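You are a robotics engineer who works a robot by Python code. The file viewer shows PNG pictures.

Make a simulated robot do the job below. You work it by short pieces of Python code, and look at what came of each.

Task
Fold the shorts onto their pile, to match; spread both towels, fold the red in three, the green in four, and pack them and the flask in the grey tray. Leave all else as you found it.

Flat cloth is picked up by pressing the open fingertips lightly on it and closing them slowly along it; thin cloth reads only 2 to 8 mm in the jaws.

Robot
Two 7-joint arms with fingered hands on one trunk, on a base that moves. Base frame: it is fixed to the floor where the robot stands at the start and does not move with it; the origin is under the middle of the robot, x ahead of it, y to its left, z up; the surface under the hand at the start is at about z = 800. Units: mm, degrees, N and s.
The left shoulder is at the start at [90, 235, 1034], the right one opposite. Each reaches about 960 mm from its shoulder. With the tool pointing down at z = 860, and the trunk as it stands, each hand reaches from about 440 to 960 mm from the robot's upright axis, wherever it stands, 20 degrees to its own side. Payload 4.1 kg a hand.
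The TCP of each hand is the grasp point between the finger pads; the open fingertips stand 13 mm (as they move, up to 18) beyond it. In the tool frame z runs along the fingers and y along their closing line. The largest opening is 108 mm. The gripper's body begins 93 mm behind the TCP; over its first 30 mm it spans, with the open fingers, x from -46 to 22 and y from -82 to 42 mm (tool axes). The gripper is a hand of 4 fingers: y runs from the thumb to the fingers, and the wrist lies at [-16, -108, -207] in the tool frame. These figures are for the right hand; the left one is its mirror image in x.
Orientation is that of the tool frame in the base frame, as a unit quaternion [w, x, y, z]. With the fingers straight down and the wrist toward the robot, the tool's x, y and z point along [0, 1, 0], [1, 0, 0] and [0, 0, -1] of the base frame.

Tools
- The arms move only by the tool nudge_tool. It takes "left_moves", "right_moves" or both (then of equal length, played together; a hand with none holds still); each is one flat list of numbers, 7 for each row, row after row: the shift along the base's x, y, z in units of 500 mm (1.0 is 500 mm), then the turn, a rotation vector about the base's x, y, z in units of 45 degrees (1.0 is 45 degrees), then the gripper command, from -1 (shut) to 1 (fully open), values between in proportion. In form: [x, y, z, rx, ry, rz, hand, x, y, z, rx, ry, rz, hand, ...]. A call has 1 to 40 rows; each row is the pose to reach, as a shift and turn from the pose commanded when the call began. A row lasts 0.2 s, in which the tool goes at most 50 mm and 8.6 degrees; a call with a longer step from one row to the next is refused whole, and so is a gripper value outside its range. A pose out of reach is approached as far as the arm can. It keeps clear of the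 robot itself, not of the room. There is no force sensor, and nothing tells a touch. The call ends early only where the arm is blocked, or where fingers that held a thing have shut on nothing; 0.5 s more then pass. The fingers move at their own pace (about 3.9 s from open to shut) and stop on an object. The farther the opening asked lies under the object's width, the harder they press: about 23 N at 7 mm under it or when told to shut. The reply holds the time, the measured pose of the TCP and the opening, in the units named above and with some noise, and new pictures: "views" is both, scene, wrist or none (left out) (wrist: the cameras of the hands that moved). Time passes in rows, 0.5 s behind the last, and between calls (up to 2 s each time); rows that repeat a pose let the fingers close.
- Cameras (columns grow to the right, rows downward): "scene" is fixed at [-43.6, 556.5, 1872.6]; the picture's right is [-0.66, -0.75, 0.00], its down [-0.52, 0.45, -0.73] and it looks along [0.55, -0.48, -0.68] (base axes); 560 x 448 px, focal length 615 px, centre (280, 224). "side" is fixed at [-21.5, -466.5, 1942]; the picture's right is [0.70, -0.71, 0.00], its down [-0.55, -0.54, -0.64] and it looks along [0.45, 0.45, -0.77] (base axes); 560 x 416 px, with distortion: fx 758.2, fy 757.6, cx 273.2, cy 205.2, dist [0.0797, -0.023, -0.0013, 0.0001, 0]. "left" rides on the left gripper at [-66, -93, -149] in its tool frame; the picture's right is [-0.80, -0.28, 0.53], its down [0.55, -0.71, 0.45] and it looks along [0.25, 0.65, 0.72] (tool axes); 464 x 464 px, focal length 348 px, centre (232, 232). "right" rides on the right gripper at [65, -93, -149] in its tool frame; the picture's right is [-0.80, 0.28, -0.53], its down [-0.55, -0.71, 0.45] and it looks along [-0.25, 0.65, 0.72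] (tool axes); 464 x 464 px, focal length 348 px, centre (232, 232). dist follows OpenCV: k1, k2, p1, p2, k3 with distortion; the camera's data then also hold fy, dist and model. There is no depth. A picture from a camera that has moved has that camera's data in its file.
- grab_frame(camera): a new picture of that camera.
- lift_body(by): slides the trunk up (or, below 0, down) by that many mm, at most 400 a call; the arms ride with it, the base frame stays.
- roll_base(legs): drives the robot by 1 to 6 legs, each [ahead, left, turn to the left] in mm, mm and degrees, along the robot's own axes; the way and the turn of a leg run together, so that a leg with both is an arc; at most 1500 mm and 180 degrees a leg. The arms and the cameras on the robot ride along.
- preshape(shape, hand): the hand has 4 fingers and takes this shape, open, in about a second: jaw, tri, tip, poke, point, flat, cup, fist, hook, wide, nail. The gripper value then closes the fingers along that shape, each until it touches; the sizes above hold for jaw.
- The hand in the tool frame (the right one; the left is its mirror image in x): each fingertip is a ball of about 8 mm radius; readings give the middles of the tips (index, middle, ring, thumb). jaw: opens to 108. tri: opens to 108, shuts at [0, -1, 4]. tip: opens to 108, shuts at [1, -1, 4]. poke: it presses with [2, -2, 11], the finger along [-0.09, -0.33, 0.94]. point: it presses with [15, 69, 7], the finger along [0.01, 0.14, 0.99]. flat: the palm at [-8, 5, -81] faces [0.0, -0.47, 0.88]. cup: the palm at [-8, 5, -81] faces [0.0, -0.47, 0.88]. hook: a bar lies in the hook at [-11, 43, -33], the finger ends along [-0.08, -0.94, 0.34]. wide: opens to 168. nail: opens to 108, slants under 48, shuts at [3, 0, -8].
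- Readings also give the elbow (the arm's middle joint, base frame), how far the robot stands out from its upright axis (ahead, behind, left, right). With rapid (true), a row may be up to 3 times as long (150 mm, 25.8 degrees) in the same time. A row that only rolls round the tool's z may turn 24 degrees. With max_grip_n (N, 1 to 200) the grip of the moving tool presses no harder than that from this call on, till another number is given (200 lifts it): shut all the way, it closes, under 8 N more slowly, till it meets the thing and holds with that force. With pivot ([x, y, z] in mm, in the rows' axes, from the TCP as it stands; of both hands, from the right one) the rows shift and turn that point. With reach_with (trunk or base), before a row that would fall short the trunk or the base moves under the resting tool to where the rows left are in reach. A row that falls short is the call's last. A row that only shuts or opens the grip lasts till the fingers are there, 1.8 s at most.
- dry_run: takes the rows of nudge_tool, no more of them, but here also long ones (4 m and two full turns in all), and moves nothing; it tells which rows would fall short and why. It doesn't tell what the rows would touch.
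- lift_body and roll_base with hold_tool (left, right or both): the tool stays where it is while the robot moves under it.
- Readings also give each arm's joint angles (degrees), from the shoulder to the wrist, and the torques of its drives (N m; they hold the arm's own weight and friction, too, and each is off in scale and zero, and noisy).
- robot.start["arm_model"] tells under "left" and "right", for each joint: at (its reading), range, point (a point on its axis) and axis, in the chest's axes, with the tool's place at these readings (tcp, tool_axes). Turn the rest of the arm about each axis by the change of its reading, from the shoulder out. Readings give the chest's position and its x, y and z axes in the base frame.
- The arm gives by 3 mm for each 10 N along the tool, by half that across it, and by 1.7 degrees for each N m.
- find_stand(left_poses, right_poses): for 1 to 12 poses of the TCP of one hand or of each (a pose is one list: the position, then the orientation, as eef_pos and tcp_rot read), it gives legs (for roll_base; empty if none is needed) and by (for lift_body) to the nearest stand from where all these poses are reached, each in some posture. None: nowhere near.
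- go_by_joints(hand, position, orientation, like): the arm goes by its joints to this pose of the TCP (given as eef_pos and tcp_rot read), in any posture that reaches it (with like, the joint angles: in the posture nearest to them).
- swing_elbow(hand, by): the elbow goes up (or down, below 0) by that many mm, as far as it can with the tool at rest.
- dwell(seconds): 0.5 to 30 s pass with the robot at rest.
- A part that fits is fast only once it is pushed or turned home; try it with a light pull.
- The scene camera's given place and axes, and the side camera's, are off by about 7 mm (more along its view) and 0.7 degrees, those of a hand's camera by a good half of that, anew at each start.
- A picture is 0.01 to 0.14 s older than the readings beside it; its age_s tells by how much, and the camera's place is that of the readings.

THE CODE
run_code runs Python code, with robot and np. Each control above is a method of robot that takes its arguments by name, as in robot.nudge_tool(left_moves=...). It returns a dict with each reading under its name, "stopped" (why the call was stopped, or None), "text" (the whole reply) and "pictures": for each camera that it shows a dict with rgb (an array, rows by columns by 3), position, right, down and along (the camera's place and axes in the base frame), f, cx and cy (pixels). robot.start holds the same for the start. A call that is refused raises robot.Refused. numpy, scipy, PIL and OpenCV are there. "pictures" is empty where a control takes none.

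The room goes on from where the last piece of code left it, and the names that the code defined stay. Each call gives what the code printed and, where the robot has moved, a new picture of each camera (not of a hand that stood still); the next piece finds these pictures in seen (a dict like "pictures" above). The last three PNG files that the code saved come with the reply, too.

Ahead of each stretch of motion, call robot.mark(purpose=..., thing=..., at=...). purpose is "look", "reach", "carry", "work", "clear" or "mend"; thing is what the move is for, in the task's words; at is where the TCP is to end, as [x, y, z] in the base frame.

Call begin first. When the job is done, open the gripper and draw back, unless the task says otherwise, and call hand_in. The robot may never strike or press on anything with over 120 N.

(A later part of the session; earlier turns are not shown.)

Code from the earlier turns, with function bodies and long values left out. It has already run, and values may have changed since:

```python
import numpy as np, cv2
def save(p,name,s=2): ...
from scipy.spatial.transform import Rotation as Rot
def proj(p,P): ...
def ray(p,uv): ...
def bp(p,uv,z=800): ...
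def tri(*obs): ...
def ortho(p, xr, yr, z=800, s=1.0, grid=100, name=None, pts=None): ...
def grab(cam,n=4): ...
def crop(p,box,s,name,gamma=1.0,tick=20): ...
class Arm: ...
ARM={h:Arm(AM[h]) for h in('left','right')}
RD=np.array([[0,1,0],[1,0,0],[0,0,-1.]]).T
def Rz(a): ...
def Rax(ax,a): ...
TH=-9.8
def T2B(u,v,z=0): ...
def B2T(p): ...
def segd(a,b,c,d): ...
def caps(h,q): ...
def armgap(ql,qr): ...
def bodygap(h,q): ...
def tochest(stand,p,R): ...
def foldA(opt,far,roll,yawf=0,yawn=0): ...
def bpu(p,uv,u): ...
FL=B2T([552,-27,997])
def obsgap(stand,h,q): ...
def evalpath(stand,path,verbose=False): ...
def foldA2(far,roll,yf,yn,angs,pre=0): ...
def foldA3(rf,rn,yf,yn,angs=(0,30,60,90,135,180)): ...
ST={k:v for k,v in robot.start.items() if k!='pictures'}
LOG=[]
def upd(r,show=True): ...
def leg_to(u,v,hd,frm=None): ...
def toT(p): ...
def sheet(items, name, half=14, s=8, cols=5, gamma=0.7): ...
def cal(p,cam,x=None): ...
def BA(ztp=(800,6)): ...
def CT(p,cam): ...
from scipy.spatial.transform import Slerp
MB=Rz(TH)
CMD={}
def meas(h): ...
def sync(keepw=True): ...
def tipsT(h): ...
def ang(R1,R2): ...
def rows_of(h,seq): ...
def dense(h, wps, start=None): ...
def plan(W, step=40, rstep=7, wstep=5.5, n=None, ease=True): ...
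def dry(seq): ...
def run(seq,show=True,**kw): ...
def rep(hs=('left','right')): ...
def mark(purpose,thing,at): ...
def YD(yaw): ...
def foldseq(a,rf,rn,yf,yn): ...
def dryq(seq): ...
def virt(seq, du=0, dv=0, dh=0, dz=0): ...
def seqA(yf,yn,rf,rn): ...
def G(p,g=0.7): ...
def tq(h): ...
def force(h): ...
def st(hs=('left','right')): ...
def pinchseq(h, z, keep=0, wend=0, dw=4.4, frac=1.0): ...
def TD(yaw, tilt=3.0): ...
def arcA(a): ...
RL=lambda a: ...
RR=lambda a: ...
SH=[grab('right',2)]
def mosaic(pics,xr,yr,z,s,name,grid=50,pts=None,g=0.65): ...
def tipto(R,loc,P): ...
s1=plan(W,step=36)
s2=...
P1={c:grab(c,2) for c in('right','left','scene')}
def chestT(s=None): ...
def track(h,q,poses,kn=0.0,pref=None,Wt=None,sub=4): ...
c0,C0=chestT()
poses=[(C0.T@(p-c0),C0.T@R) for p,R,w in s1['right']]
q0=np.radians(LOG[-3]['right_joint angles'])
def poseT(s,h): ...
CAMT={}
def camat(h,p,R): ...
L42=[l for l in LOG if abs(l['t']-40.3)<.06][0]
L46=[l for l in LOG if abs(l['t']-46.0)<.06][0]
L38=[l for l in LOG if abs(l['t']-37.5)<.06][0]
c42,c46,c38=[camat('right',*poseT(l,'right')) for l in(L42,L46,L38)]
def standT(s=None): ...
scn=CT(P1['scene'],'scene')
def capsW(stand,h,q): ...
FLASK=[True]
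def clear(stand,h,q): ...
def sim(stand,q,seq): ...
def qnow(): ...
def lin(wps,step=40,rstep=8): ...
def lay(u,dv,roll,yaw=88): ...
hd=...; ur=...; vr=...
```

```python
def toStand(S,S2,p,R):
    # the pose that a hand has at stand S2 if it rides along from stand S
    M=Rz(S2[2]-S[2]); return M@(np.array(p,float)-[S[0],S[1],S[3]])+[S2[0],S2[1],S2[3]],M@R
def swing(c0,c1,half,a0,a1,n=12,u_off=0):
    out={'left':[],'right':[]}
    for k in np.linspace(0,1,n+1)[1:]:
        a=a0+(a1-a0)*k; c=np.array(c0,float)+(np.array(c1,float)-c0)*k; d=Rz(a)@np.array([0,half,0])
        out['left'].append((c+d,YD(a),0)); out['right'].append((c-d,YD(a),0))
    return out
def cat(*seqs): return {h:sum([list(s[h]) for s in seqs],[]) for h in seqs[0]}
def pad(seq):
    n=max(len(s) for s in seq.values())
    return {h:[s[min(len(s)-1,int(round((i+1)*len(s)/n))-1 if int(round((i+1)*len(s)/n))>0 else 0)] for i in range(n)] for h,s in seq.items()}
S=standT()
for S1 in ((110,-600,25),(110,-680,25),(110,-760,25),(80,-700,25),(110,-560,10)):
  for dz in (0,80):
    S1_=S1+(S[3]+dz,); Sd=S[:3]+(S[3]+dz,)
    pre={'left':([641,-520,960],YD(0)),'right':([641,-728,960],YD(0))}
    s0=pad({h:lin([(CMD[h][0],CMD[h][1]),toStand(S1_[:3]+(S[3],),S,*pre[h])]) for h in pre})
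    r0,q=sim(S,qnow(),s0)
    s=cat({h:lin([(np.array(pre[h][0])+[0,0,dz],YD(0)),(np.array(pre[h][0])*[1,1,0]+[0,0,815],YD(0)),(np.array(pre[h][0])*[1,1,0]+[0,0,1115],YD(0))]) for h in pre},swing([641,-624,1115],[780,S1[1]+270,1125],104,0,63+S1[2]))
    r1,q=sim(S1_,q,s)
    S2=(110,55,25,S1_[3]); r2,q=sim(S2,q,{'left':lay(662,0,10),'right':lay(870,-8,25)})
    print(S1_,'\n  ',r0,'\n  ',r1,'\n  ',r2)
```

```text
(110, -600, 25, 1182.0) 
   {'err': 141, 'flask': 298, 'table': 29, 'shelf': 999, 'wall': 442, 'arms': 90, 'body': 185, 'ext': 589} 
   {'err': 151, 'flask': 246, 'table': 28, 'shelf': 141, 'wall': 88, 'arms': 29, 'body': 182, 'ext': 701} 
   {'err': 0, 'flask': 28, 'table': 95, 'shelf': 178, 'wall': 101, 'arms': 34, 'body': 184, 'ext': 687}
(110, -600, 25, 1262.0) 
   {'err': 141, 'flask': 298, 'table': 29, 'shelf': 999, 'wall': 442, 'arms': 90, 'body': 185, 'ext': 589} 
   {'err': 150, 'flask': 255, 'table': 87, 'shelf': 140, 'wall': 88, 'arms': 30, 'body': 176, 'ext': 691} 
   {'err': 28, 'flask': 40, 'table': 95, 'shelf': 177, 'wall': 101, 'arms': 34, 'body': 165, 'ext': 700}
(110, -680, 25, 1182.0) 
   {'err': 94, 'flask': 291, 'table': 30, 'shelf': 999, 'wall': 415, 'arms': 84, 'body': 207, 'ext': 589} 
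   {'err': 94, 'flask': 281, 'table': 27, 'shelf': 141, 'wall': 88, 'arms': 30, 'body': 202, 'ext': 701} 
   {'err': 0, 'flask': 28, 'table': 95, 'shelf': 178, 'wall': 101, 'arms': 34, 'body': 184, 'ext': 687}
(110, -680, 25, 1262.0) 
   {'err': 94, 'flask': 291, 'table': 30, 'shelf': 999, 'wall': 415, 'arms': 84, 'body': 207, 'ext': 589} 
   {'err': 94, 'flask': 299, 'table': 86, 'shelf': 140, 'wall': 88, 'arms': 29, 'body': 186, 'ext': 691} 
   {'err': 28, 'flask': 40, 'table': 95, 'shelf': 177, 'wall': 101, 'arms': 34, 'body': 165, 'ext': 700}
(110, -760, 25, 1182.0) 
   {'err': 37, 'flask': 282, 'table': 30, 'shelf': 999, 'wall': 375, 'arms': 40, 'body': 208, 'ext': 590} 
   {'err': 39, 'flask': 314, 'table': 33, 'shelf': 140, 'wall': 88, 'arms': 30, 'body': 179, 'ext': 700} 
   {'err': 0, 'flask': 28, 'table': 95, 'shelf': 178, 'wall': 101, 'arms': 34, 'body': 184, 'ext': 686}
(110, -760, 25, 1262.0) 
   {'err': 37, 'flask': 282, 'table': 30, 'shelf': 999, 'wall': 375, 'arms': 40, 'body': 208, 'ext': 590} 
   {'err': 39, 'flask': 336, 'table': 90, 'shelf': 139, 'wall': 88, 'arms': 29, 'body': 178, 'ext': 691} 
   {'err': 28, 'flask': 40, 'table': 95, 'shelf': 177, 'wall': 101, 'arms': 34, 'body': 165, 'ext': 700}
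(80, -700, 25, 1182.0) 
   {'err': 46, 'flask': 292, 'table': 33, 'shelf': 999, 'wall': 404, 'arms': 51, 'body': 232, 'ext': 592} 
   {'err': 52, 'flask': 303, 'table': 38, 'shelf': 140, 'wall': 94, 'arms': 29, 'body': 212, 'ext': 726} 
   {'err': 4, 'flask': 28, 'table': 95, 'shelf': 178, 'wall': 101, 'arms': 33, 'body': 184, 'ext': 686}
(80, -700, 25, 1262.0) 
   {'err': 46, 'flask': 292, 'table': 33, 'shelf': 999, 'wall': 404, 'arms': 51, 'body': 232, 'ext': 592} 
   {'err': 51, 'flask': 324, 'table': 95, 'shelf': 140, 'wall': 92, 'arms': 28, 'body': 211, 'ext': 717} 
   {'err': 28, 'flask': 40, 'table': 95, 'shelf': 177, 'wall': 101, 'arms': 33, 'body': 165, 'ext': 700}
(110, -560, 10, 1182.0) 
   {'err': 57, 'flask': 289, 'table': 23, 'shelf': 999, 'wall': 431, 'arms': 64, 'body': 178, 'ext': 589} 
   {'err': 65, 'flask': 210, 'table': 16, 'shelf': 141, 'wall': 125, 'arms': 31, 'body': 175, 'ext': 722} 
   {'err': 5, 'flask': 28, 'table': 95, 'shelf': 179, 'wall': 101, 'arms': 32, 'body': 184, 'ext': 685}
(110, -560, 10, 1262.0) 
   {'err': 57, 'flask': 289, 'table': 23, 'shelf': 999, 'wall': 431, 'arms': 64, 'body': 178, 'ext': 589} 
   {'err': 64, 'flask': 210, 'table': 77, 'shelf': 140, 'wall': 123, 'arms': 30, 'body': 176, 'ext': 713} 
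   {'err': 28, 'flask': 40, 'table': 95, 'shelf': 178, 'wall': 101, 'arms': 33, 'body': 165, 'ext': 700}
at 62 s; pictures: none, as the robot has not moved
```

```python
def track(h,q,poses,kn=0.0,pref=None,Wt=None,sub=4):
    a=ARM[h]; q=q.copy(); out=[]; lo,hi=a.rng[:,0]+.04,a.rng[:,1]-.04
    for p,R in poses:
        for k in range(sub):
            x,Rx,pts,ax=a.fk(q)
            e=np.r_[(p-x)/1000,Rot.from_matrix(R@Rx.T).as_rotvec()]
            J=np.r_[np.cross(ax,x-pts).T/1000,ax.T]; fr=np.ones(7)
            for _ in range(3):
                Jf=J*fr; Ji=Jf.T@np.linalg.inv(Jf@Jf.T+2e-5*np.eye(6)); dq=Ji@e
                if kn: dq+=(np.eye(7)-Ji@Jf)@(kn/sub*((a.q0 if pref is None else pref)-q)*fr)
                hit=((q+dq>hi)&(q>=hi-1e-6))|((q+dq<lo)&(q<=lo+1e-6))
                if not(hit&(fr>0)).any(): break
                fr[hit]=0
            m=np.abs(dq).max(); q=np.clip(q+dq*min(1,.3/max(m,1e-9)),lo,hi)
        out.append(q.copy())
    return out
def posture(h,stand,p,R,q=None):
    # the posture nearest to the start's, by sliding along the self-motion
    pc,Rc=tochest(stand,p,R); q,e,_=ARM[h].ik(pc,Rc,q)
    q=track(h,q,[(pc,Rc)]*25,0.5,sub=2)[-1]; return track(h,q,[(pc,Rc)],0,sub=4)[-1]
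def elb(stand,h,q): return Rz(stand[2])@(ARM[h].fk(q)[2][3]+[4,0,0])+[stand[0],stand[1],stand[3]]
for S1 in ((110,-620,25),(110,-700,25),(110,-780,25),(110,-560,10),(110,-640,10)):
  for dz in (0,):
    S1_=S1+(S[3]+dz,)
    q={h:posture(h,S1_,*pre[h]) for h in pre}; print(S1_,[np.degrees(q[h]).round() for h in q],[elb(S1_,h,q[h]) for h in q])
    s=cat({h:lin([(np.array(pre[h][0])+[0,0,dz],YD(0)),(np.array(pre[h][0])*[1,1,0]+[0,0,815],YD(0)),(np.array(pre[h][0])*[1,1,0]+[0,0,1115],YD(0))]) for h in pre},swing([641,-624,1115],[780,S1[1]+270,1125],104,0,63+S1[2]))
    r1,q=sim(S1_,q,s)
    S2=(110,55,25,S1_[3]); r2,q=sim(S2,q,{'left':lay(662,0,10),'right':lay(870,-8,25)})
    print('  ',r1,'\n  ',r2,elb(S2,'left',q['left']))
```

```text
(110, -620, 25, 1182.0) [array([ 70.,  19., -69., 118.,  38., -94.,  79.]), array([  16.,   48.,  -18.,  142.,   24., -113.,   68.])] [array([ 414.4, -196.1, 1077. ]), array([ 505.1, -998.9,  940.7])]
   {'err': 124, 'flask': 226, 'table': -60, 'shelf': 134, 'wall': 106, 'arms': -31, 'body': 63, 'ext': 700} 
   {'err': 0, 'flask': 8, 'table': 95, 'shelf': 164, 'wall': 122, 'arms': -85, 'body': 183, 'ext': 686} [ 464.4  210.9 1157.6]
(110, -700, 25, 1182.0) [array([ 65.,  29., -65., 122.,  39., -91.,  72.]), array([  38.,   56.,  -44.,  142.,   33., -113.,   93.])] [array([ 372.7, -217.2, 1071.6]), array([  594.5, -1045.5,  1028.5])]
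   {'err': 66, 'flask': 262, 'table': 27, 'shelf': 141, 'wall': 88, 'arms': 32, 'body': 176, 'ext': 701} 
   {'err': 0, 'flask': 28, 'table': 95, 'shelf': 178, 'wall': 101, 'arms': 34, 'body': 183, 'ext': 687} [ 464.4  210.9 1157.6]
(110, -780, 25, 1182.0) [array([ 61.,  38., -60., 123.,  42., -86.,  64.]), array([  59.,   54.,  -65.,  142.,   43., -113.,  114.])] [array([ 325.1, -249.2, 1071.8]), array([  651.2, -1054.2,  1105.8])]
   {'err': 28, 'flask': 315, 'table': 101, 'shelf': 139, 'wall': 88, 'arms': 21, 'body': 178, 'ext': 700} 
   {'err': 0, 'flask': 28, 'table': 95, 'shelf': 178, 'wall': 101, 'arms': 34, 'body': 183, 'ext': 686} [ 464.4  211.  1157.6]
(110, -560, 10, 1182.0) [array([  66.,   26.,  -68.,  126.,   37., -104.,   89.]), array([  26.,   44.,  -25.,  142.,   28., -113.,   63.])] [array([ 495.1, -178.6, 1069.3]), array([ 449.6, -988.1,  947.4])]
   {'err': 40, 'flask': 170, 'table': -4, 'shelf': 142, 'wall': 125, 'arms': 33, 'body': 177, 'ext': 722} 
   {'err': 1, 'flask': 28, 'table': 93, 'shelf': 178, 'wall': 101, 'arms': 32, 'body': 183, 'ext': 685} [ 464.4  211.4 1156.5]
(110, -640, 10, 1182.0) [array([  61.,   37.,  -63.,  132.,   37., -100.,   83.]), array([  43.,   47.,  -47.,  142.,   32., -113.,   84.])] [array([ 455.1, -187.3, 1064.5]), array([  520.8, -1045.6,  1012.3])]
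   {'err': 27, 'flask': 196, 'table': 54, 'shelf': 141, 'wall': 125, 'arms': 30, 'body': 186, 'ext': 722} 
   {'err': 1, 'flask': 28, 'table': 95, 'shelf': 179, 'wall': 101, 'arms': 32, 'body': 183, 'ext': 685} [ 464.4  211.4 1156.5]
at 62 s; pictures: none, as the robot has not moved
```

```python
for S1 in ((10,-560,0),(10,-620,0),(10,-500,-10),(0,-700,20),(-30,-620,15),(-40,-650,25)):
    S1_=S1+(S[3],)
    q={h:posture(h,S1_,*pre[h]) for h in pre}; print(S1_,[np.degrees(q[h]).round() for h in q],[elb(S1_,h,q[h]) for h in q])
    S2=(110,55,25,S1_[3]); cen,Rc=toStand(S2,S1_,[778,315,1125],YD(88))
    s=cat({h:lin([(np.array(pre[h][0]),YD(0)),(np.array(pre[h][0])*[1,1,0]+[0,0,815],YD(0)),(np.array(pre[h][0])*[1,1,0]+[0,0,1115],YD(0))]) for h in pre},swing([641,-624,1115],cen,104,0,63+S1[2]))
    r1,q=sim(S1_,q,s)
    r2,q=sim(S2,q,{'left':lay(662,0,10),'right':lay(870,-8,25)})
    print('  ',cen,r1,'\n  ',r2,elb(S2,'left',q['left']))
```

```text
(10, -560, 0, 1182.0) [array([ 64.,  36., -62., 117.,  38., -97.,  83.]), array([ 56.,  53., -55., 123.,  41., -89.,  75.])] [array([ 439.5, -186.8, 1079.7]), array([  377.7, -1039.1,  1089.9])]
   [ 725.3 -606.7 1125. ] {'err': 0, 'flask': 205, 'table': 101, 'shelf': 146, 'wall': 200, 'arms': 33, 'body': 264, 'ext': 694} 
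   {'err': 0, 'flask': 28, 'table': 95, 'shelf': 178, 'wall': 101, 'arms': 34, 'body': 183, 'ext': 687} [ 464.4  210.5 1158.6]
(10, -620, 0, 1182.0) [array([ 59.,  43., -58., 121.,  39., -94.,  79.]), array([ 60.,  45., -60., 121.,  40., -92.,  79.])] [array([ 413.7, -196. , 1078.1]), array([  410.9, -1053.5,  1087.5])]
   [ 725.3 -666.7 1125. ] {'err': 0, 'flask': 227, 'table': 101, 'shelf': 146, 'wall': 200, 'arms': 33, 'body': 266, 'ext': 694} 
   {'err': 0, 'flask': 28, 'table': 95, 'shelf': 178, 'wall': 101, 'arms': 34, 'body': 183, 'ext': 687} [ 464.4  210.5 1158.6]
(10, -500, -10, 1182.0) [array([  61.,   40.,  -60.,  120.,   38., -102.,   89.]), array([ 60.,  47., -57., 116.,  43., -83.,  66.])] [array([ 489.4, -176.7, 1078. ]), array([  323.7, -1004. ,  1090.4])]
   [ 706.3 -670.2 1125. ] {'err': 0, 'flask': 173, 'table': 101, 'shelf': 146, 'wall': 229, 'arms': 33, 'body': 265, 'ext': 694} 
   {'err': 0, 'flask': 28, 'table': 95, 'shelf': 178, 'wall': 101, 'arms': 34, 'body': 183, 'ext': 687} [ 464.4  210.5 1158.6]
(0, -700, 20, 1182.0) [array([ 69.,  28., -63., 103.,  42., -82.,  64.]), array([ 51.,  60., -53., 131.,  40., -99.,  91.])] [array([ 316.3, -250.6, 1089.6]), array([  487.1, -1075.6,  1096.4])]
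   [ 688.1 -499.2 1125. ] {'err': 0, 'flask': 325, 'table': 101, 'shelf': 146, 'wall': 191, 'arms': 33, 'body': 276, 'ext': 694} 
   {'err': 0, 'flask': 28, 'table': 95, 'shelf': 178, 'wall': 101, 'arms': 34, 'body': 183, 'ext': 687} [ 464.4  210.5 1158.6]
(-30, -620, 15, 1182.0) [array([ 71.,  23., -65.,  98.,  41., -84.,  69.]), array([ 49.,  63., -50., 126.,  41., -90.,  81.])] [array([ 340.3, -230.2, 1096. ]), array([  409.8, -1057. ,  1104. ])]
   [ 673.  -479.9 1125. ] {'err': 0, 'flask': 298, 'table': 101, 'shelf': 146, 'wall': 219, 'arms': 33, 'body': 283, 'ext': 694} 
   {'err': 0, 'flask': 28, 'table': 95, 'shelf': 178, 'wall': 101, 'arms': 34, 'body': 183, 'ext': 687} [ 464.4  210.5 1158.6]
(-40, -650, 25, 1182.0) [array([ 76.,  13., -67.,  86.,  43., -77.,  62.]), array([ 41.,  74., -45., 130.,  43., -89.,  87.])] [array([ 292.9, -266.9, 1108.6]), array([  431.4, -1068.4,  1126.4])]
   [ 628. -390. 1125.] {'err': 0, 'flask': 357, 'table': 101, 'shelf': 146, 'wall': 240, 'arms': 33, 'body': 283, 'ext': 694} 
   {'err': 0, 'flask': 28, 'table': 95, 'shelf': 178, 'wall': 101, 'arms': 34, 'body': 183, 'ext': 687} [ 464.4  210.5 1158.6]
at 62 s; pictures: none, as the robot has not moved
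```

```python
S=standT(); S1=(10,-600,0,S[3])
pre={'left':([641,-520,950],TD(0,1.7)),'right':([641,-728,950],TD(0,1.7))}
tl,tr=[toStand(S1,S,*pre[h]) for h in('left','right')]; print(tl[0],tr[0])
seq=plan({'left':[([470,-800,890],YD(-78),72),(tl[0],tl[1],76)],'right':[([445,-1000,1005],YD(18),72),(tr[0],tr[1],76)]})
r_,q=sim(S,qnow(),seq); print(r_,[np.degrees(q[h]).round() for h in q],[elb(S,h,q[h]) for h in q]); t=dryq(seq); print(len(seq['left']),t)
if 'every' in t and r_['table']>15:
    mark('reach','shorts',[641,-520,950])
    r=run(seq)
```

```text
[ 644.6 -676.9  950. ] [ 510.6 -836.   950. ]
{'err': 0, 'flask': 266, 'table': 31, 'shelf': 999, 'wall': 372, 'arms': 34, 'body': 228, 'ext': 613} [array([  46.,   24.,  -40.,  117.,   20., -106.,   59.]), array([ 65.,  53., -70., 123.,  39., -84.,  86.])] [array([ 614.7, -316.8,  957.9]), array([ 113.5, -938.5, 1131.6])]
12 every row is in reach
t 65.9 chest z 1181.4
  left [ 643.9 -675.7  951.1] err [-0.7  1.2  1.1] 0.3deg w 73.7 q [  47.   26.  -42.  118.   22. -106.   61.] elb [ 622.  -310.7  965. ]
  right [ 509.5 -834.2  950.2] err [-1.   1.8  0.2] 0.2deg w 73.9 q [ 66.  53. -70. 124.  40. -84.  86.] elb [ 111.1 -936.8 1133. ]
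at 66 s; pictures: scene, right, left, side
```

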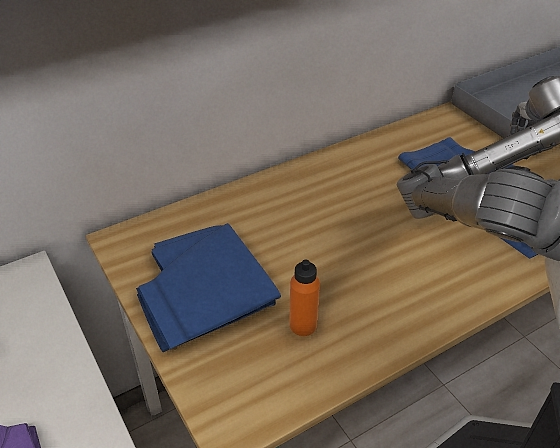

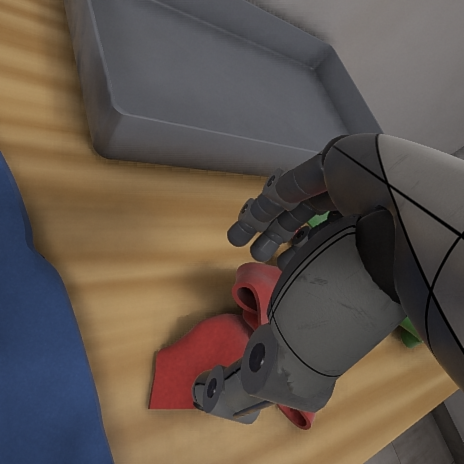

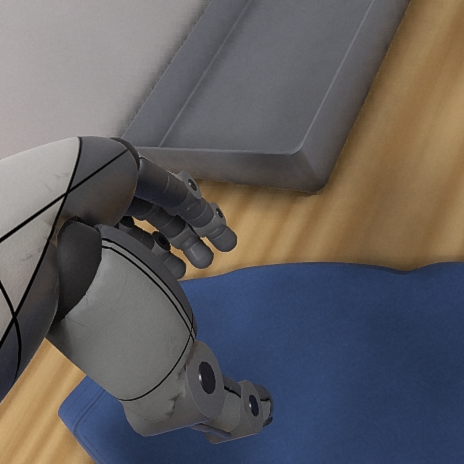

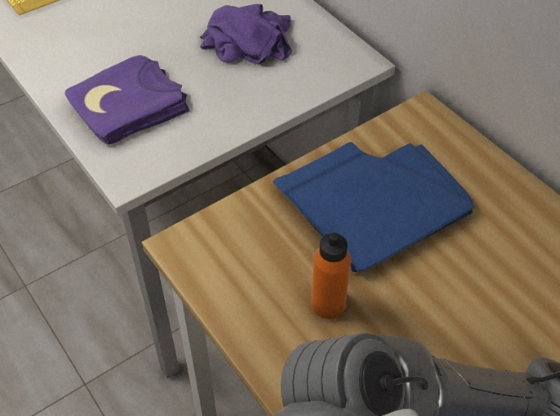

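```python
A4={c:grab(c,3) for c in('right','left')}
r=upd(robot.swing_elbow(hand='left',by=135),False); print(r['stopped']); rep()
r=upd(robot.roll_base(legs=[leg_to(10,-600,0)]),False); sync(); rep(); print(standT())
A5={c:grab(c,3) for c in('right','left','scene')}
mosaic([('left',A5['left']),('right',A5['right'])],(400,960),(-860,-450),808,1.7,'o1.png',pts=np.r_[tipsT('left'),tipsT('right')])
mosaic([('left',A4['left']),('right',A4['right'])],(400,960),(-860,-450),806,1.7,'o2.png')
mosaic([('scene',A5['scene'])],(400,960),(-860,-450),808,1.7,'o3.png')
```

```text
None
t 67.1 chest z 1181.0
  left [ 643.4 -676.1  951.4] err [-1.2  0.8  1.4] 0.2deg w 73.7 q [ 64.  44. -65. 121.  37. -92.  85.] elb [ 695.2 -276.7 1097. ]
  right [ 509.7 -834.7  950.4] err [-0.9  1.3  0.4] 0.1deg w 73.9 q [ 66.  53. -70. 124.  40. -84.  86.] elb [ 110.3 -937.9 1133. ]
t 69.6 chest z 1181.1
  left [ 640.3 -515.8  951.2] err [0. 0. 0.] 0.0deg w 73.7 q [ 64.  44. -65. 121.  37. -92.  85.] elb [ 420.8 -180.  1096. ]
  right [ 641.5 -723.8  950.8] err [0. 0. 0.] 0.0deg w 73.9 q [ 66.  53. -70. 124.  40. -84.  86.] elb [  404.7 -1062.6  1134. ]
(np.float64(8.805764316553539), np.float64(-601.478003350747), 0.3000000000000007, 1181.1)
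at 70 s; pictures: scene, right, left, side, o1.png, o2.png, o3.png
```

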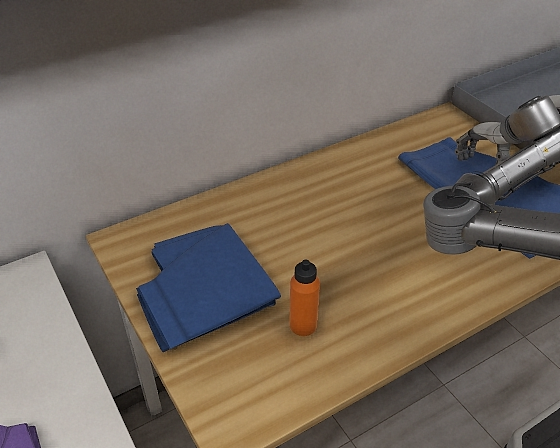

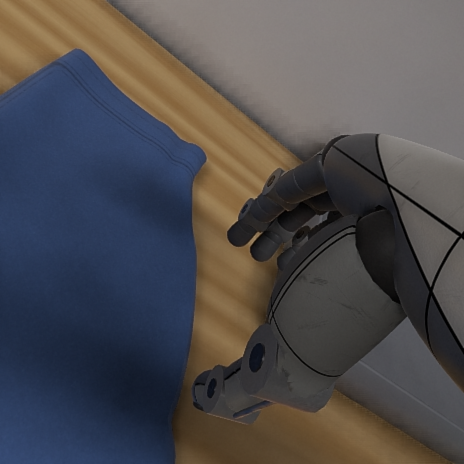

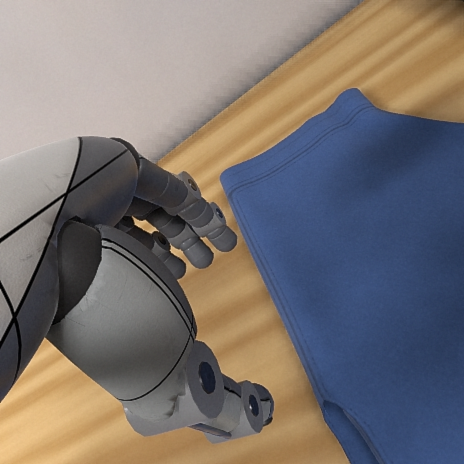

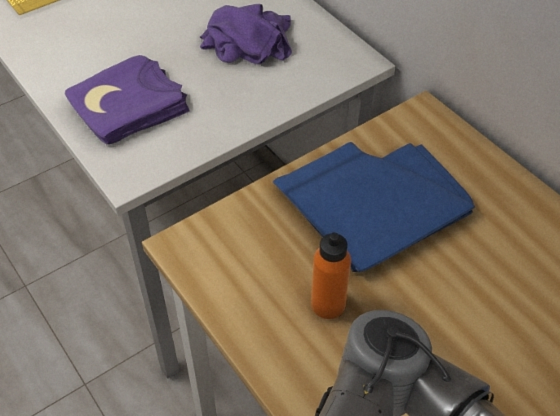

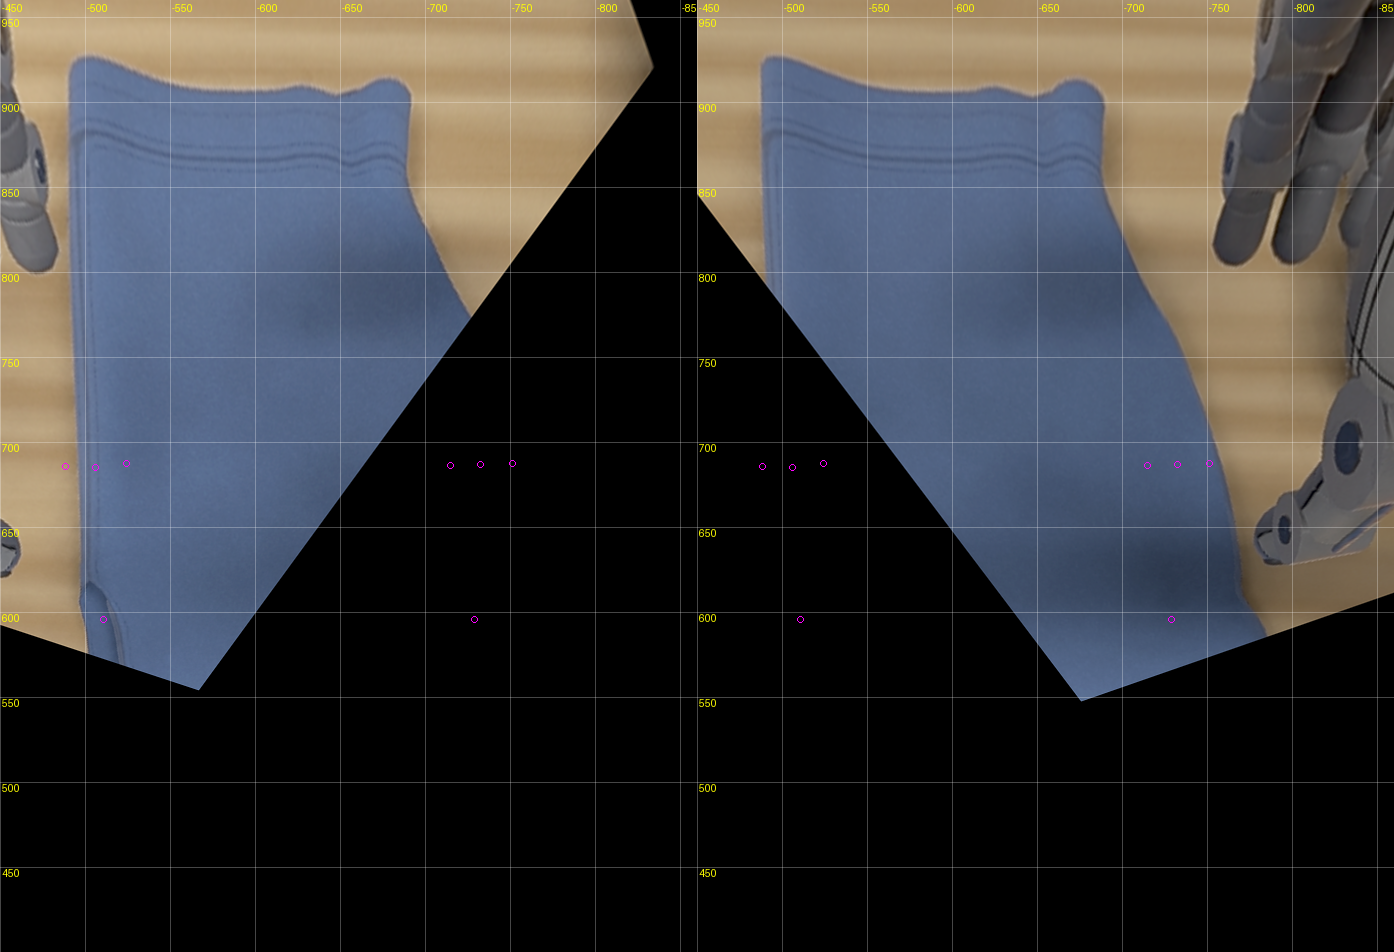

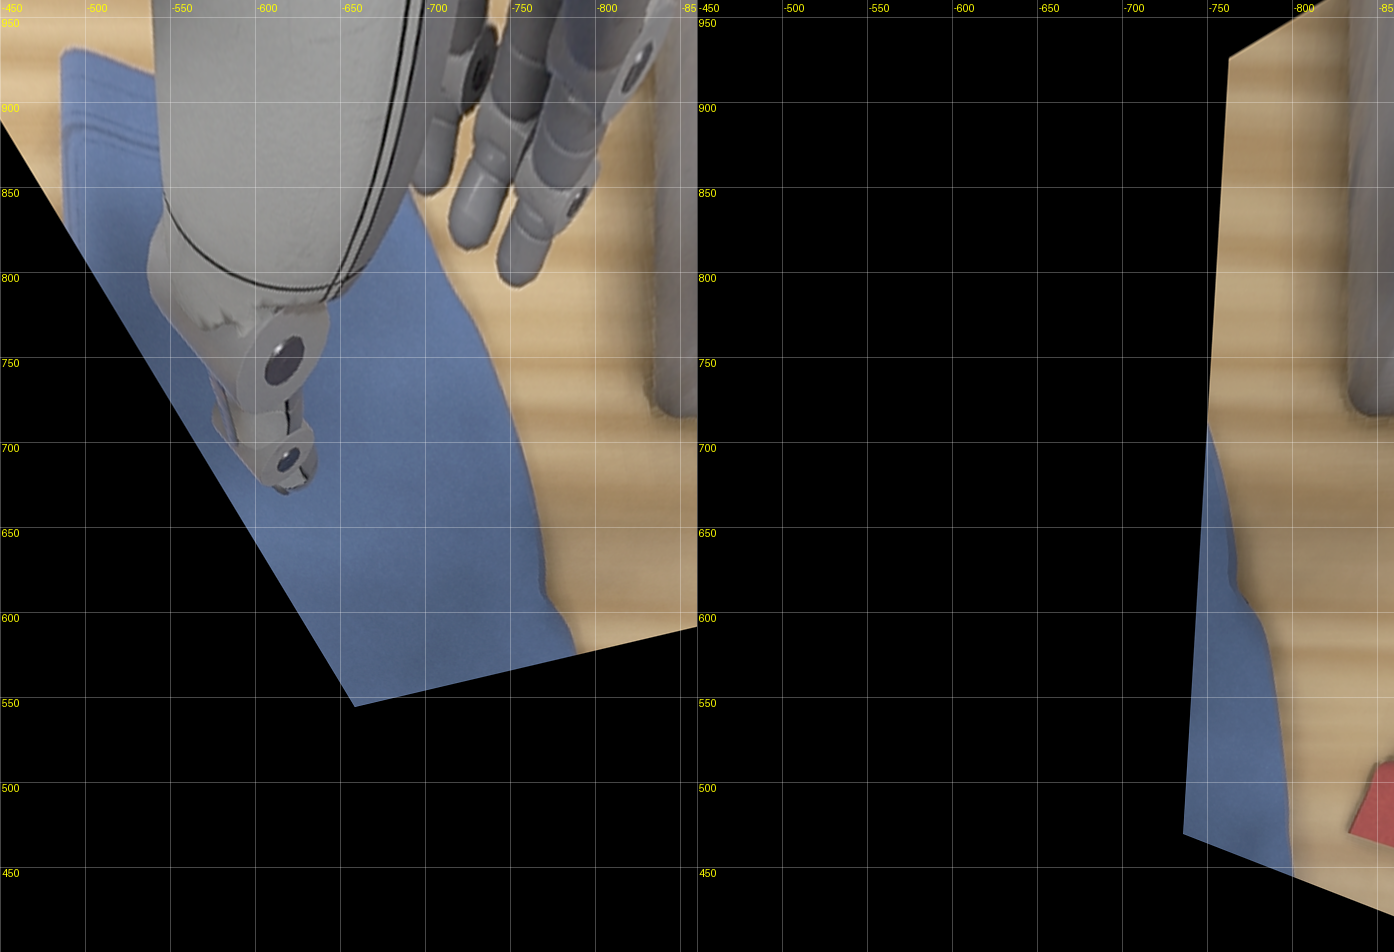

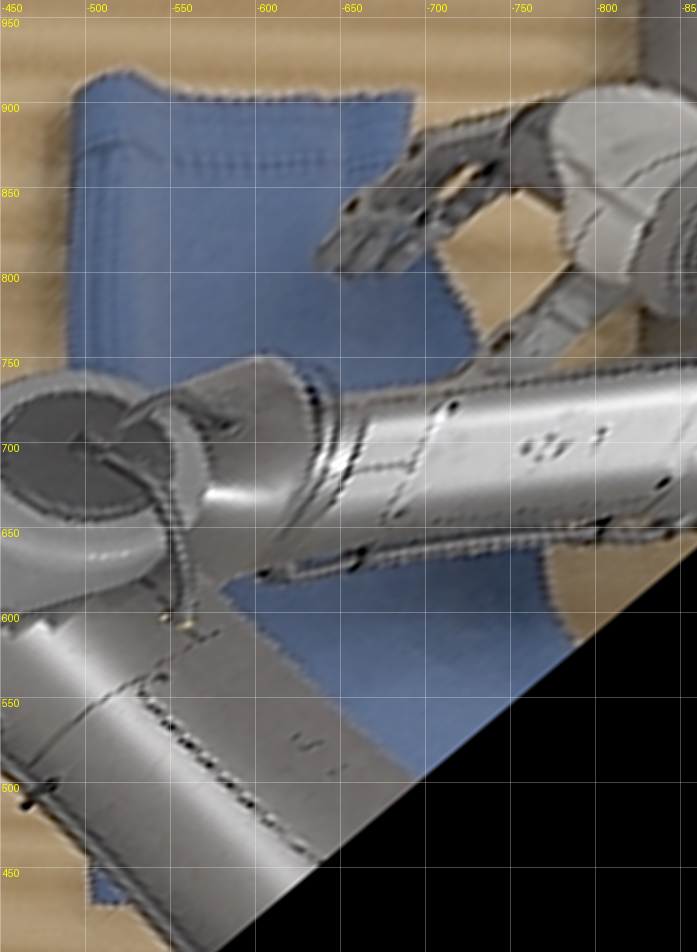

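```python
def tiltw(w): return min(7.,np.degrees(2.6/(w+12)))
def pinch2(h,yaw,z,keep=0,wend=13,dw=4.2,lean=None):
    p,R,w=CMD[h]; n=int(np.ceil((w-wend)/dw)); out=[]; y=YD(yaw)[:,1]
    for i in range(1,n+1):
        wi=w+(wend-w)*i/n; q=p+y*keep*(w-wi)/2; q[2]=z-1.5*np.clip((40-wi)/26,0,1)
        out.append((q,TD(yaw,tiltw(wi)) if lean is None else lean@TD(yaw,tiltw(wi)),wi))
    return out
def shut(h,last=None,n=3):
    p,R,w=CMD[h] if last is None else last
    return [(p,R,7)]+[(p,R,0)]*n
yl,yr=-5,5
seq=plan({'left':[([633,-533,850],TD(yl,1.7),76),([633,-534,822],),([633,-534,813.5],)],'right':[([633,-724,850],TD(yr,1.7),76),([633,-724,822],),([633,-724,813.5],)]},step=20)
t=dryq(seq); print(len(seq['left']),t)
if 'every' in t:
    mark('reach','shorts',[633,-534,813.5]); r=run(seq); st(); print(tipsT('left'),tipsT('right'))
```

```text
8 every row is in reach
t 71.6 chest z 1180.8
  left [ 632.3 -535.8  816.1] err [-0.7 -1.8  2.6] 0.1deg w 73.7 q [ 54.  39. -74. 112.  22. -79.  83.] elb [ 394.5 -192.7 1020. ]
  right [ 632.6 -725.3  816.1] err [-0.4 -1.3  2.6] 0.1deg w 73.7 q [ 54.  49. -77. 116.  23. -72.  84.] elb [  379.1 -1061.   1054. ]
  left cmd z 813.5 err [-0.7 -1.8  2.6] w 73.7 tipz [4.0, 4.1, 0.2, 1.7] F [-0.7  4.2 25. ]
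  right cmd z 813.5 err [-0.4 -1.3  2.6] w 73.7 tipz [4.2, 3.8, 0.6, 2.5] F [-5.5 -5.9 30.4]
[[ 678.1 -548.6  813.5]
 [ 678.6 -530.3  813.4]
 [ 679.9 -513.1  817.3]
 [ 588.2 -526.7  813.1]] [[ 676.7 -712.9  813.2]
 [ 678.4 -730.3  813.6]
 [ 680.5 -749.3  816.9]
 [ 587.3 -734.   812.2]]
at 72 s; pictures: scene, right, left, side
```

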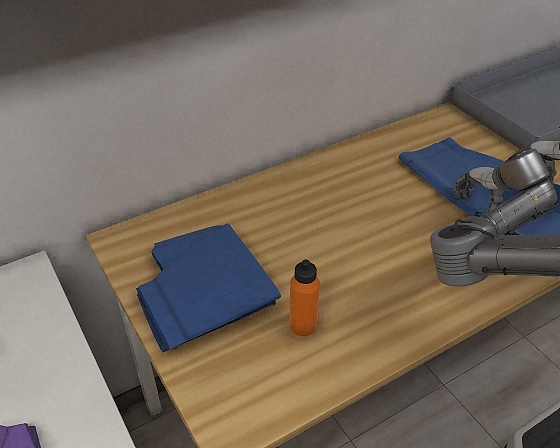

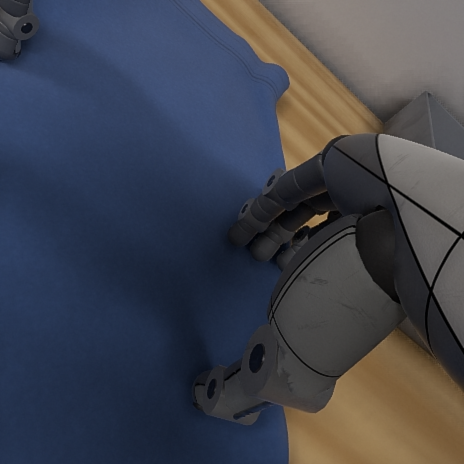

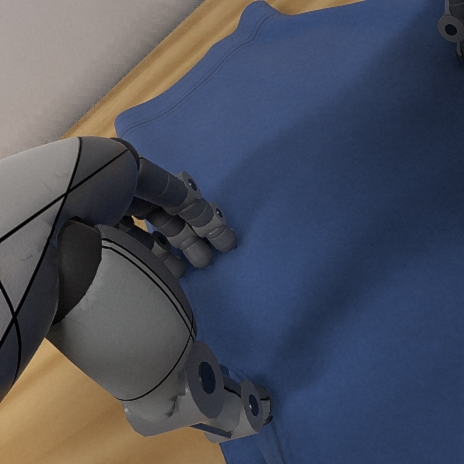

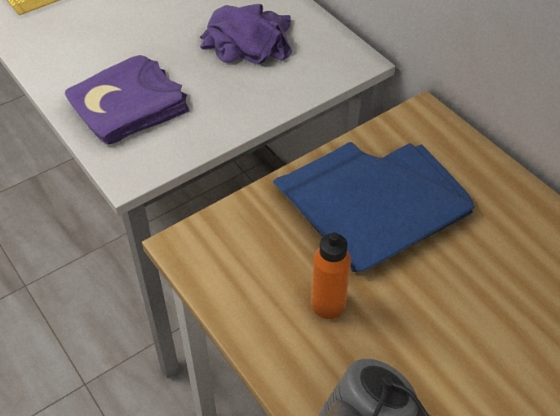

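```python
mark('work','shorts',[633,-534,860])
seq={'left':pinch2('left',yl,813.5,wend=17),'right':pinch2('right',yr,813.5,wend=17)}
for h in seq: seq[h]+=[(seq[h][-1][0],seq[h][-1][1],12)]+shut(h,seq[h][-1])
r=run(seq); st(); print(ST['left_fingertips'],ST['right_fingertips'])
P1={c:grab(c,2) for c in('left','right')}
crop(P1['left'],(100,130,400,464),2.5,'c1.png',0.55); crop(P1['right'],(100,130,400,464),2.5,'c2.png',0.55)
r=run(plan({h:[(CMD[h][0]+[0,0,48],)] for h in('left','right')},step=12)); st()
```

```text
t 76.2 chest z 1180.6
  left [ 633.4 -536.6  815.8] err [ 0.4 -2.6  3.6] 0.6deg w 15.3 q [ 52.  39. -75. 113.  16. -78.  84.] elb [ 388.  -189.7 1012. ]
  right [ 633.1 -724.8  815.7] err [ 0.1 -0.8  3.5] 0.4deg w 10.5 q [ 52.  49. -77. 117.  18. -72.  86.] elb [  371.6 -1064.3  1044. ]
  left cmd z 812.2 err [ 0.4 -2.6  3.6] w 15.3 tipz [3.9, 4.3, 0.8, 0.2] F [-0.8  5.1 22.2]
  right cmd z 812.2 err [ 0.1 -0.8  3.5] w 10.5 tipz [4.2, 5.4, 0.5, 0.6] F [-9.  -9.2 29.6]
[[-8.0, 15.7, 3.9], [10.1, 17.2, 4.3], [26.2, 13.3, 0.8], [-2.1, -3.7, 0.2]] [[7.6, 14.0, 4.2], [-10.0, 14.2, 5.4], [-27.4, 9.4, 0.5], [2.0, -3.3, 0.6]]
t 77.9 chest z 1181.4
  left [ 632.8 -535.6  860.3] err [-0.2 -1.6  0.1] 0.2deg w 10.5 q [ 55.  40. -72. 117.  21. -82.  84.] elb [ 399.2 -184.8 1037. ]
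  right [ 633.2 -725.3  860. ] err [ 0.2 -1.3 -0.2] 0.2deg w 10.1 q [ 55.  51. -75. 121.  23. -75.  85.] elb [  379.6 -1069.9  1072. ]
  left cmd z 860.2 err [-0.2 -1.6  0.1] w 10.5 tipz [4.1, 5.4, 1.2, 0.3] F [ 1.1  3.6 29.1]
  right cmd z 860.2 err [ 0.2 -1.3 -0.2] w 10.1 tipz [3.8, 4.5, 0.4, 0.6] F [-6.5 -8.9 38. ]
at 78 s; pictures: scene, right, left, side, c1.png, c2.png
```

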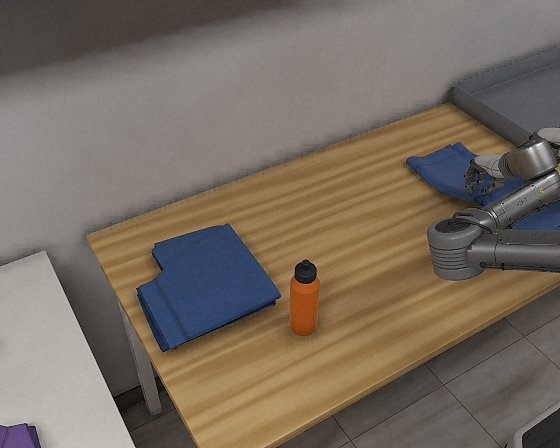

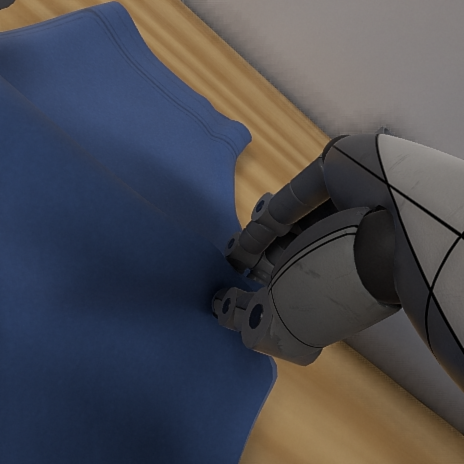

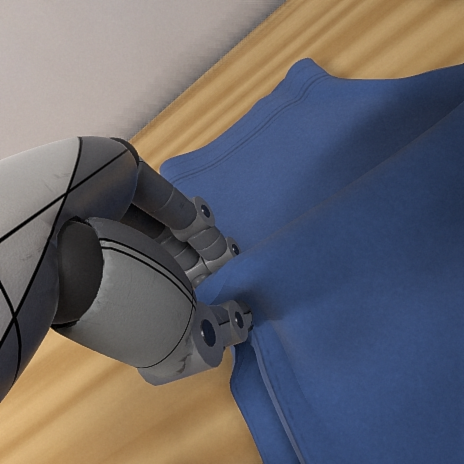

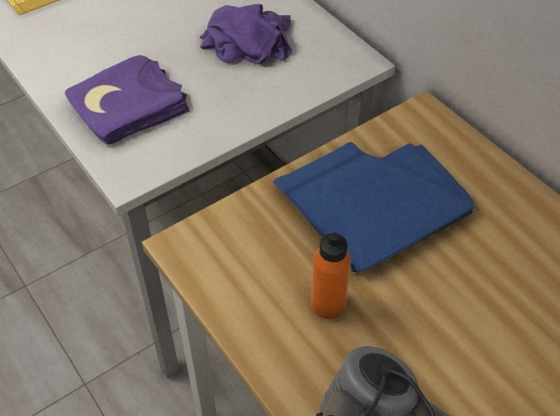

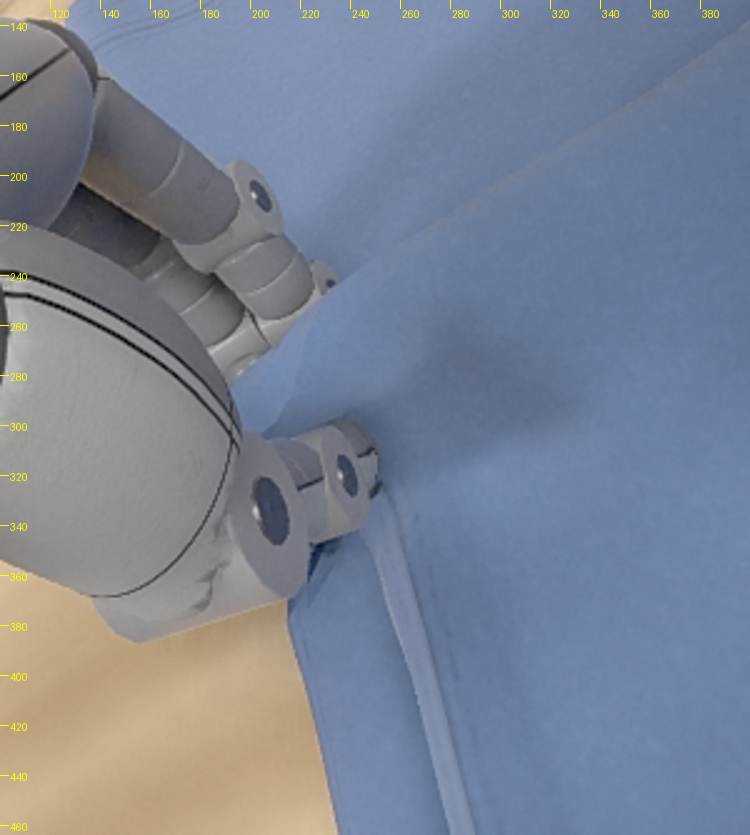

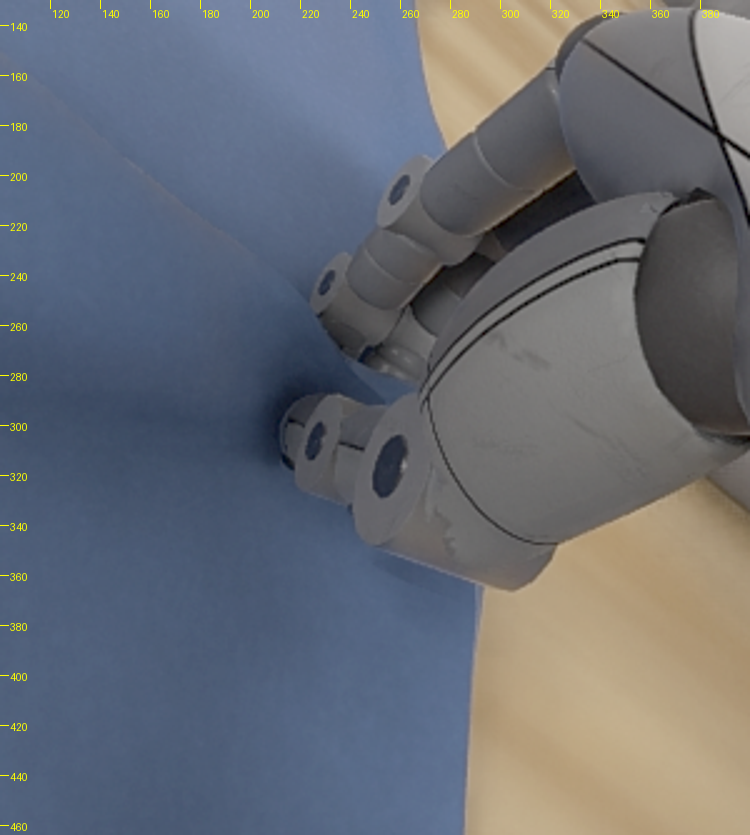

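```python
def pairpose(c,a,half,spl=5,tilt=0,roll=(0,0)):
    d=Rz(a)@np.array([0,half,0]); c=np.array(c,float)
    return (c+d,Rax(Rz(a)@[0,-1,0],roll[0])@TD(a-spl,tilt),0),(c-d,Rax(Rz(a)@[0,-1,0],roll[1])@TD(a+spl,tilt),0)
def pairplan(lst,**kw):
    return plan({'left':[l for l,r in lst],'right':[r for l,r in lst]},**kw)
S=standT(); S2=(110,55,25,S[3])
cen,Rc=toStand(S2,S,[766,318,1122],YD(88)); a1=88-(S2[2]-S[2]); print(cen,a1)
c0=(CMD['left'][0]+CMD['right'][0])/2
lst=[pairpose(c0+[0,0,110],0,95,tilt=3),pairpose(c0+[8,0,215],3,95,tilt=1)]+[pairpose(c0*[1,1,0]*(1-k)+cen*[1,1,0]*k+[0,0,z],a1*k,95) for k,z in((.25,1112),(.5,1122),(.75,1122),(1,1122))]
seq=pairplan(lst,step=28,rstep=5); r_,q=sim(S,qnow(),seq); t=dryq(seq); print(len(seq['left']),r_,t)
def rollpath(S,lg,n=12):
    out=[]
    for k in np.linspace(0,1,n+1)[1:]:
        th=np.radians(lg[2]*k); V=np.eye(2) if abs(th)<1e-5 else np.array([[np.sin(th),-(1-np.cos(th))],[1-np.cos(th),np.sin(th)]])/th
        d=Rz(S[2])[:2,:2]@V@(np.array(lg[:2])*k); out.append((S[0]+d[0],S[1]+d[1],S[2]+lg[2]*k,S[3]))
    return out
lg=leg_to(*S2[:3]); near=cen+Rz(a1)@[0,140,0]
for s_ in rollpath(S,lg): print(np.array(s_[:3]),toStand(S,s_,near,RD)[0],clear(s_,'left',q['left'])[0].round())
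if 'every' in t:
    mark('carry','shorts',[669,88,850]); r=run(seq)
```

```text
[ 714.6 -636.9 1122. ] 63.3
21 {'err': 0, 'flask': 216, 'table': 124, 'shelf': 149, 'wall': 218, 'arms': 32, 'body': 259, 'ext': 686} every row is in reach
[  27.9 -549.3    2.4] [ 607.3 -500.7 1122. ] 393.0
[  45.2 -496.2    4.4] [ 622.5 -426.9 1122. ] 344.0
[  60.5 -442.6    6.5] [ 635.  -352.5 1122. ] 303.0
[  73.9 -388.4    8.5] [ 644.8 -277.8 1122. ] 271.0
[  85.4 -333.8   10.6] [ 651.9 -202.8 1122. ] 251.0
[  94.9 -278.8   12.6] [ 656.3 -127.5 1122. ] 245.0
[ 102.4 -223.5   14.7] [ 658.   -52.2 1122. ] 236.0
[ 107.9 -168.    16.8] [ 657.1   23.2 1122. ] 214.0
[ 111.5 -112.3   18.8] [ 653.4   98.5 1122. ] 212.0
[113.  -56.5  20.9] [ 647.   173.6 1122. ] 229.0
[112.5  -0.7  22.9] [ 637.9  248.4 1122. ] 261.0
[110.  55.  25.] [ 626.1  322.9 1122. ] 291.0
t 83.5 chest z 1180.5
  left [ 630.  -596.2 1121.7] err [ 0.2 -2.  -0.3] 0.5deg w 5.9 q [121.  30. -97. 100.  99. -99. 143.] elb [ 425.2 -370.  1411. ]
  right [ 799.3 -681.7 1121.9] err [-0.2 -2.1 -0.1] 0.4deg w 5.7 q [ 88.  38. -53.  63.  99. -76. -24.] elb [ 471.1 -935.5 1239. ]
at 84 s; pictures: scene, right, left, side
```

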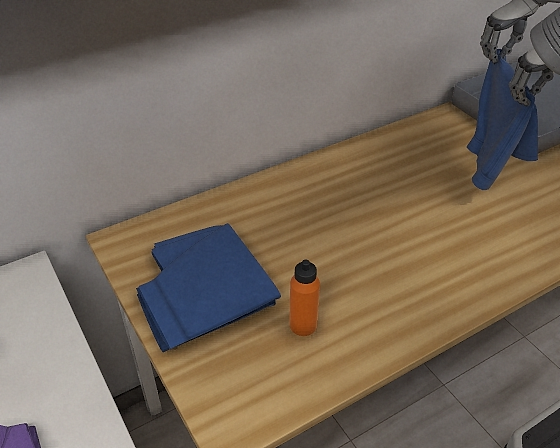

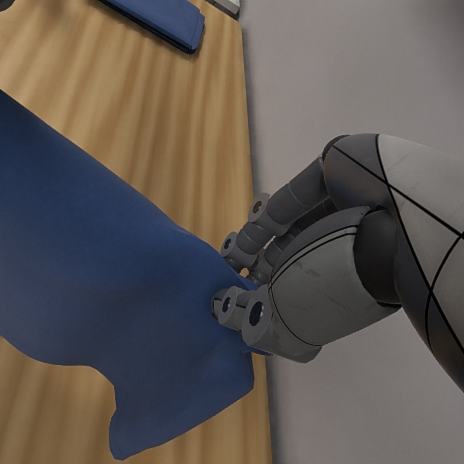

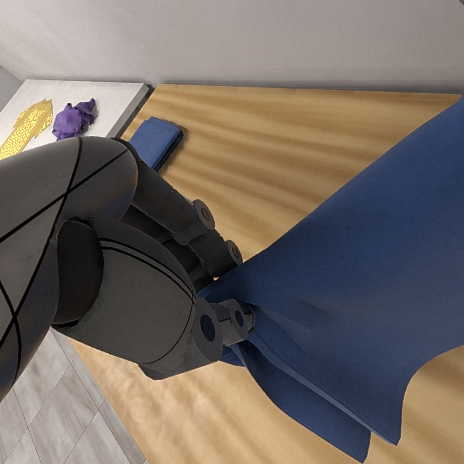

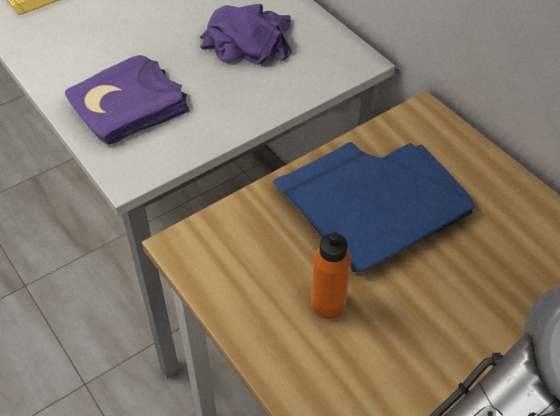

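```python
P1={c:grab(c,2) for c in('left','right','scene')}
crop(P1['scene'],(440,10,560,220),5,'c1.png',0.55); crop(P1['left'],(170,200,464,464),3,'c2.png',0.5); crop(P1['right'],(0,170,330,464),3,'c3.png',0.5)
print(ST['left_fingertips'],ST['right_fingertips'])
```

```text
[[-8.1, 11.5, 5.0], [10.3, 13.7, 5.6], [27.8, 8.0, 0.6], [-2.2, -5.6, 1.6]] [[9.0, 12.9, 4.5], [-9.8, 12.1, 5.6], [-27.5, 5.1, 0.5], [1.8, -3.4, 1.5]]
at 85 s; pictures: c1.png, c2.png, c3.png
```

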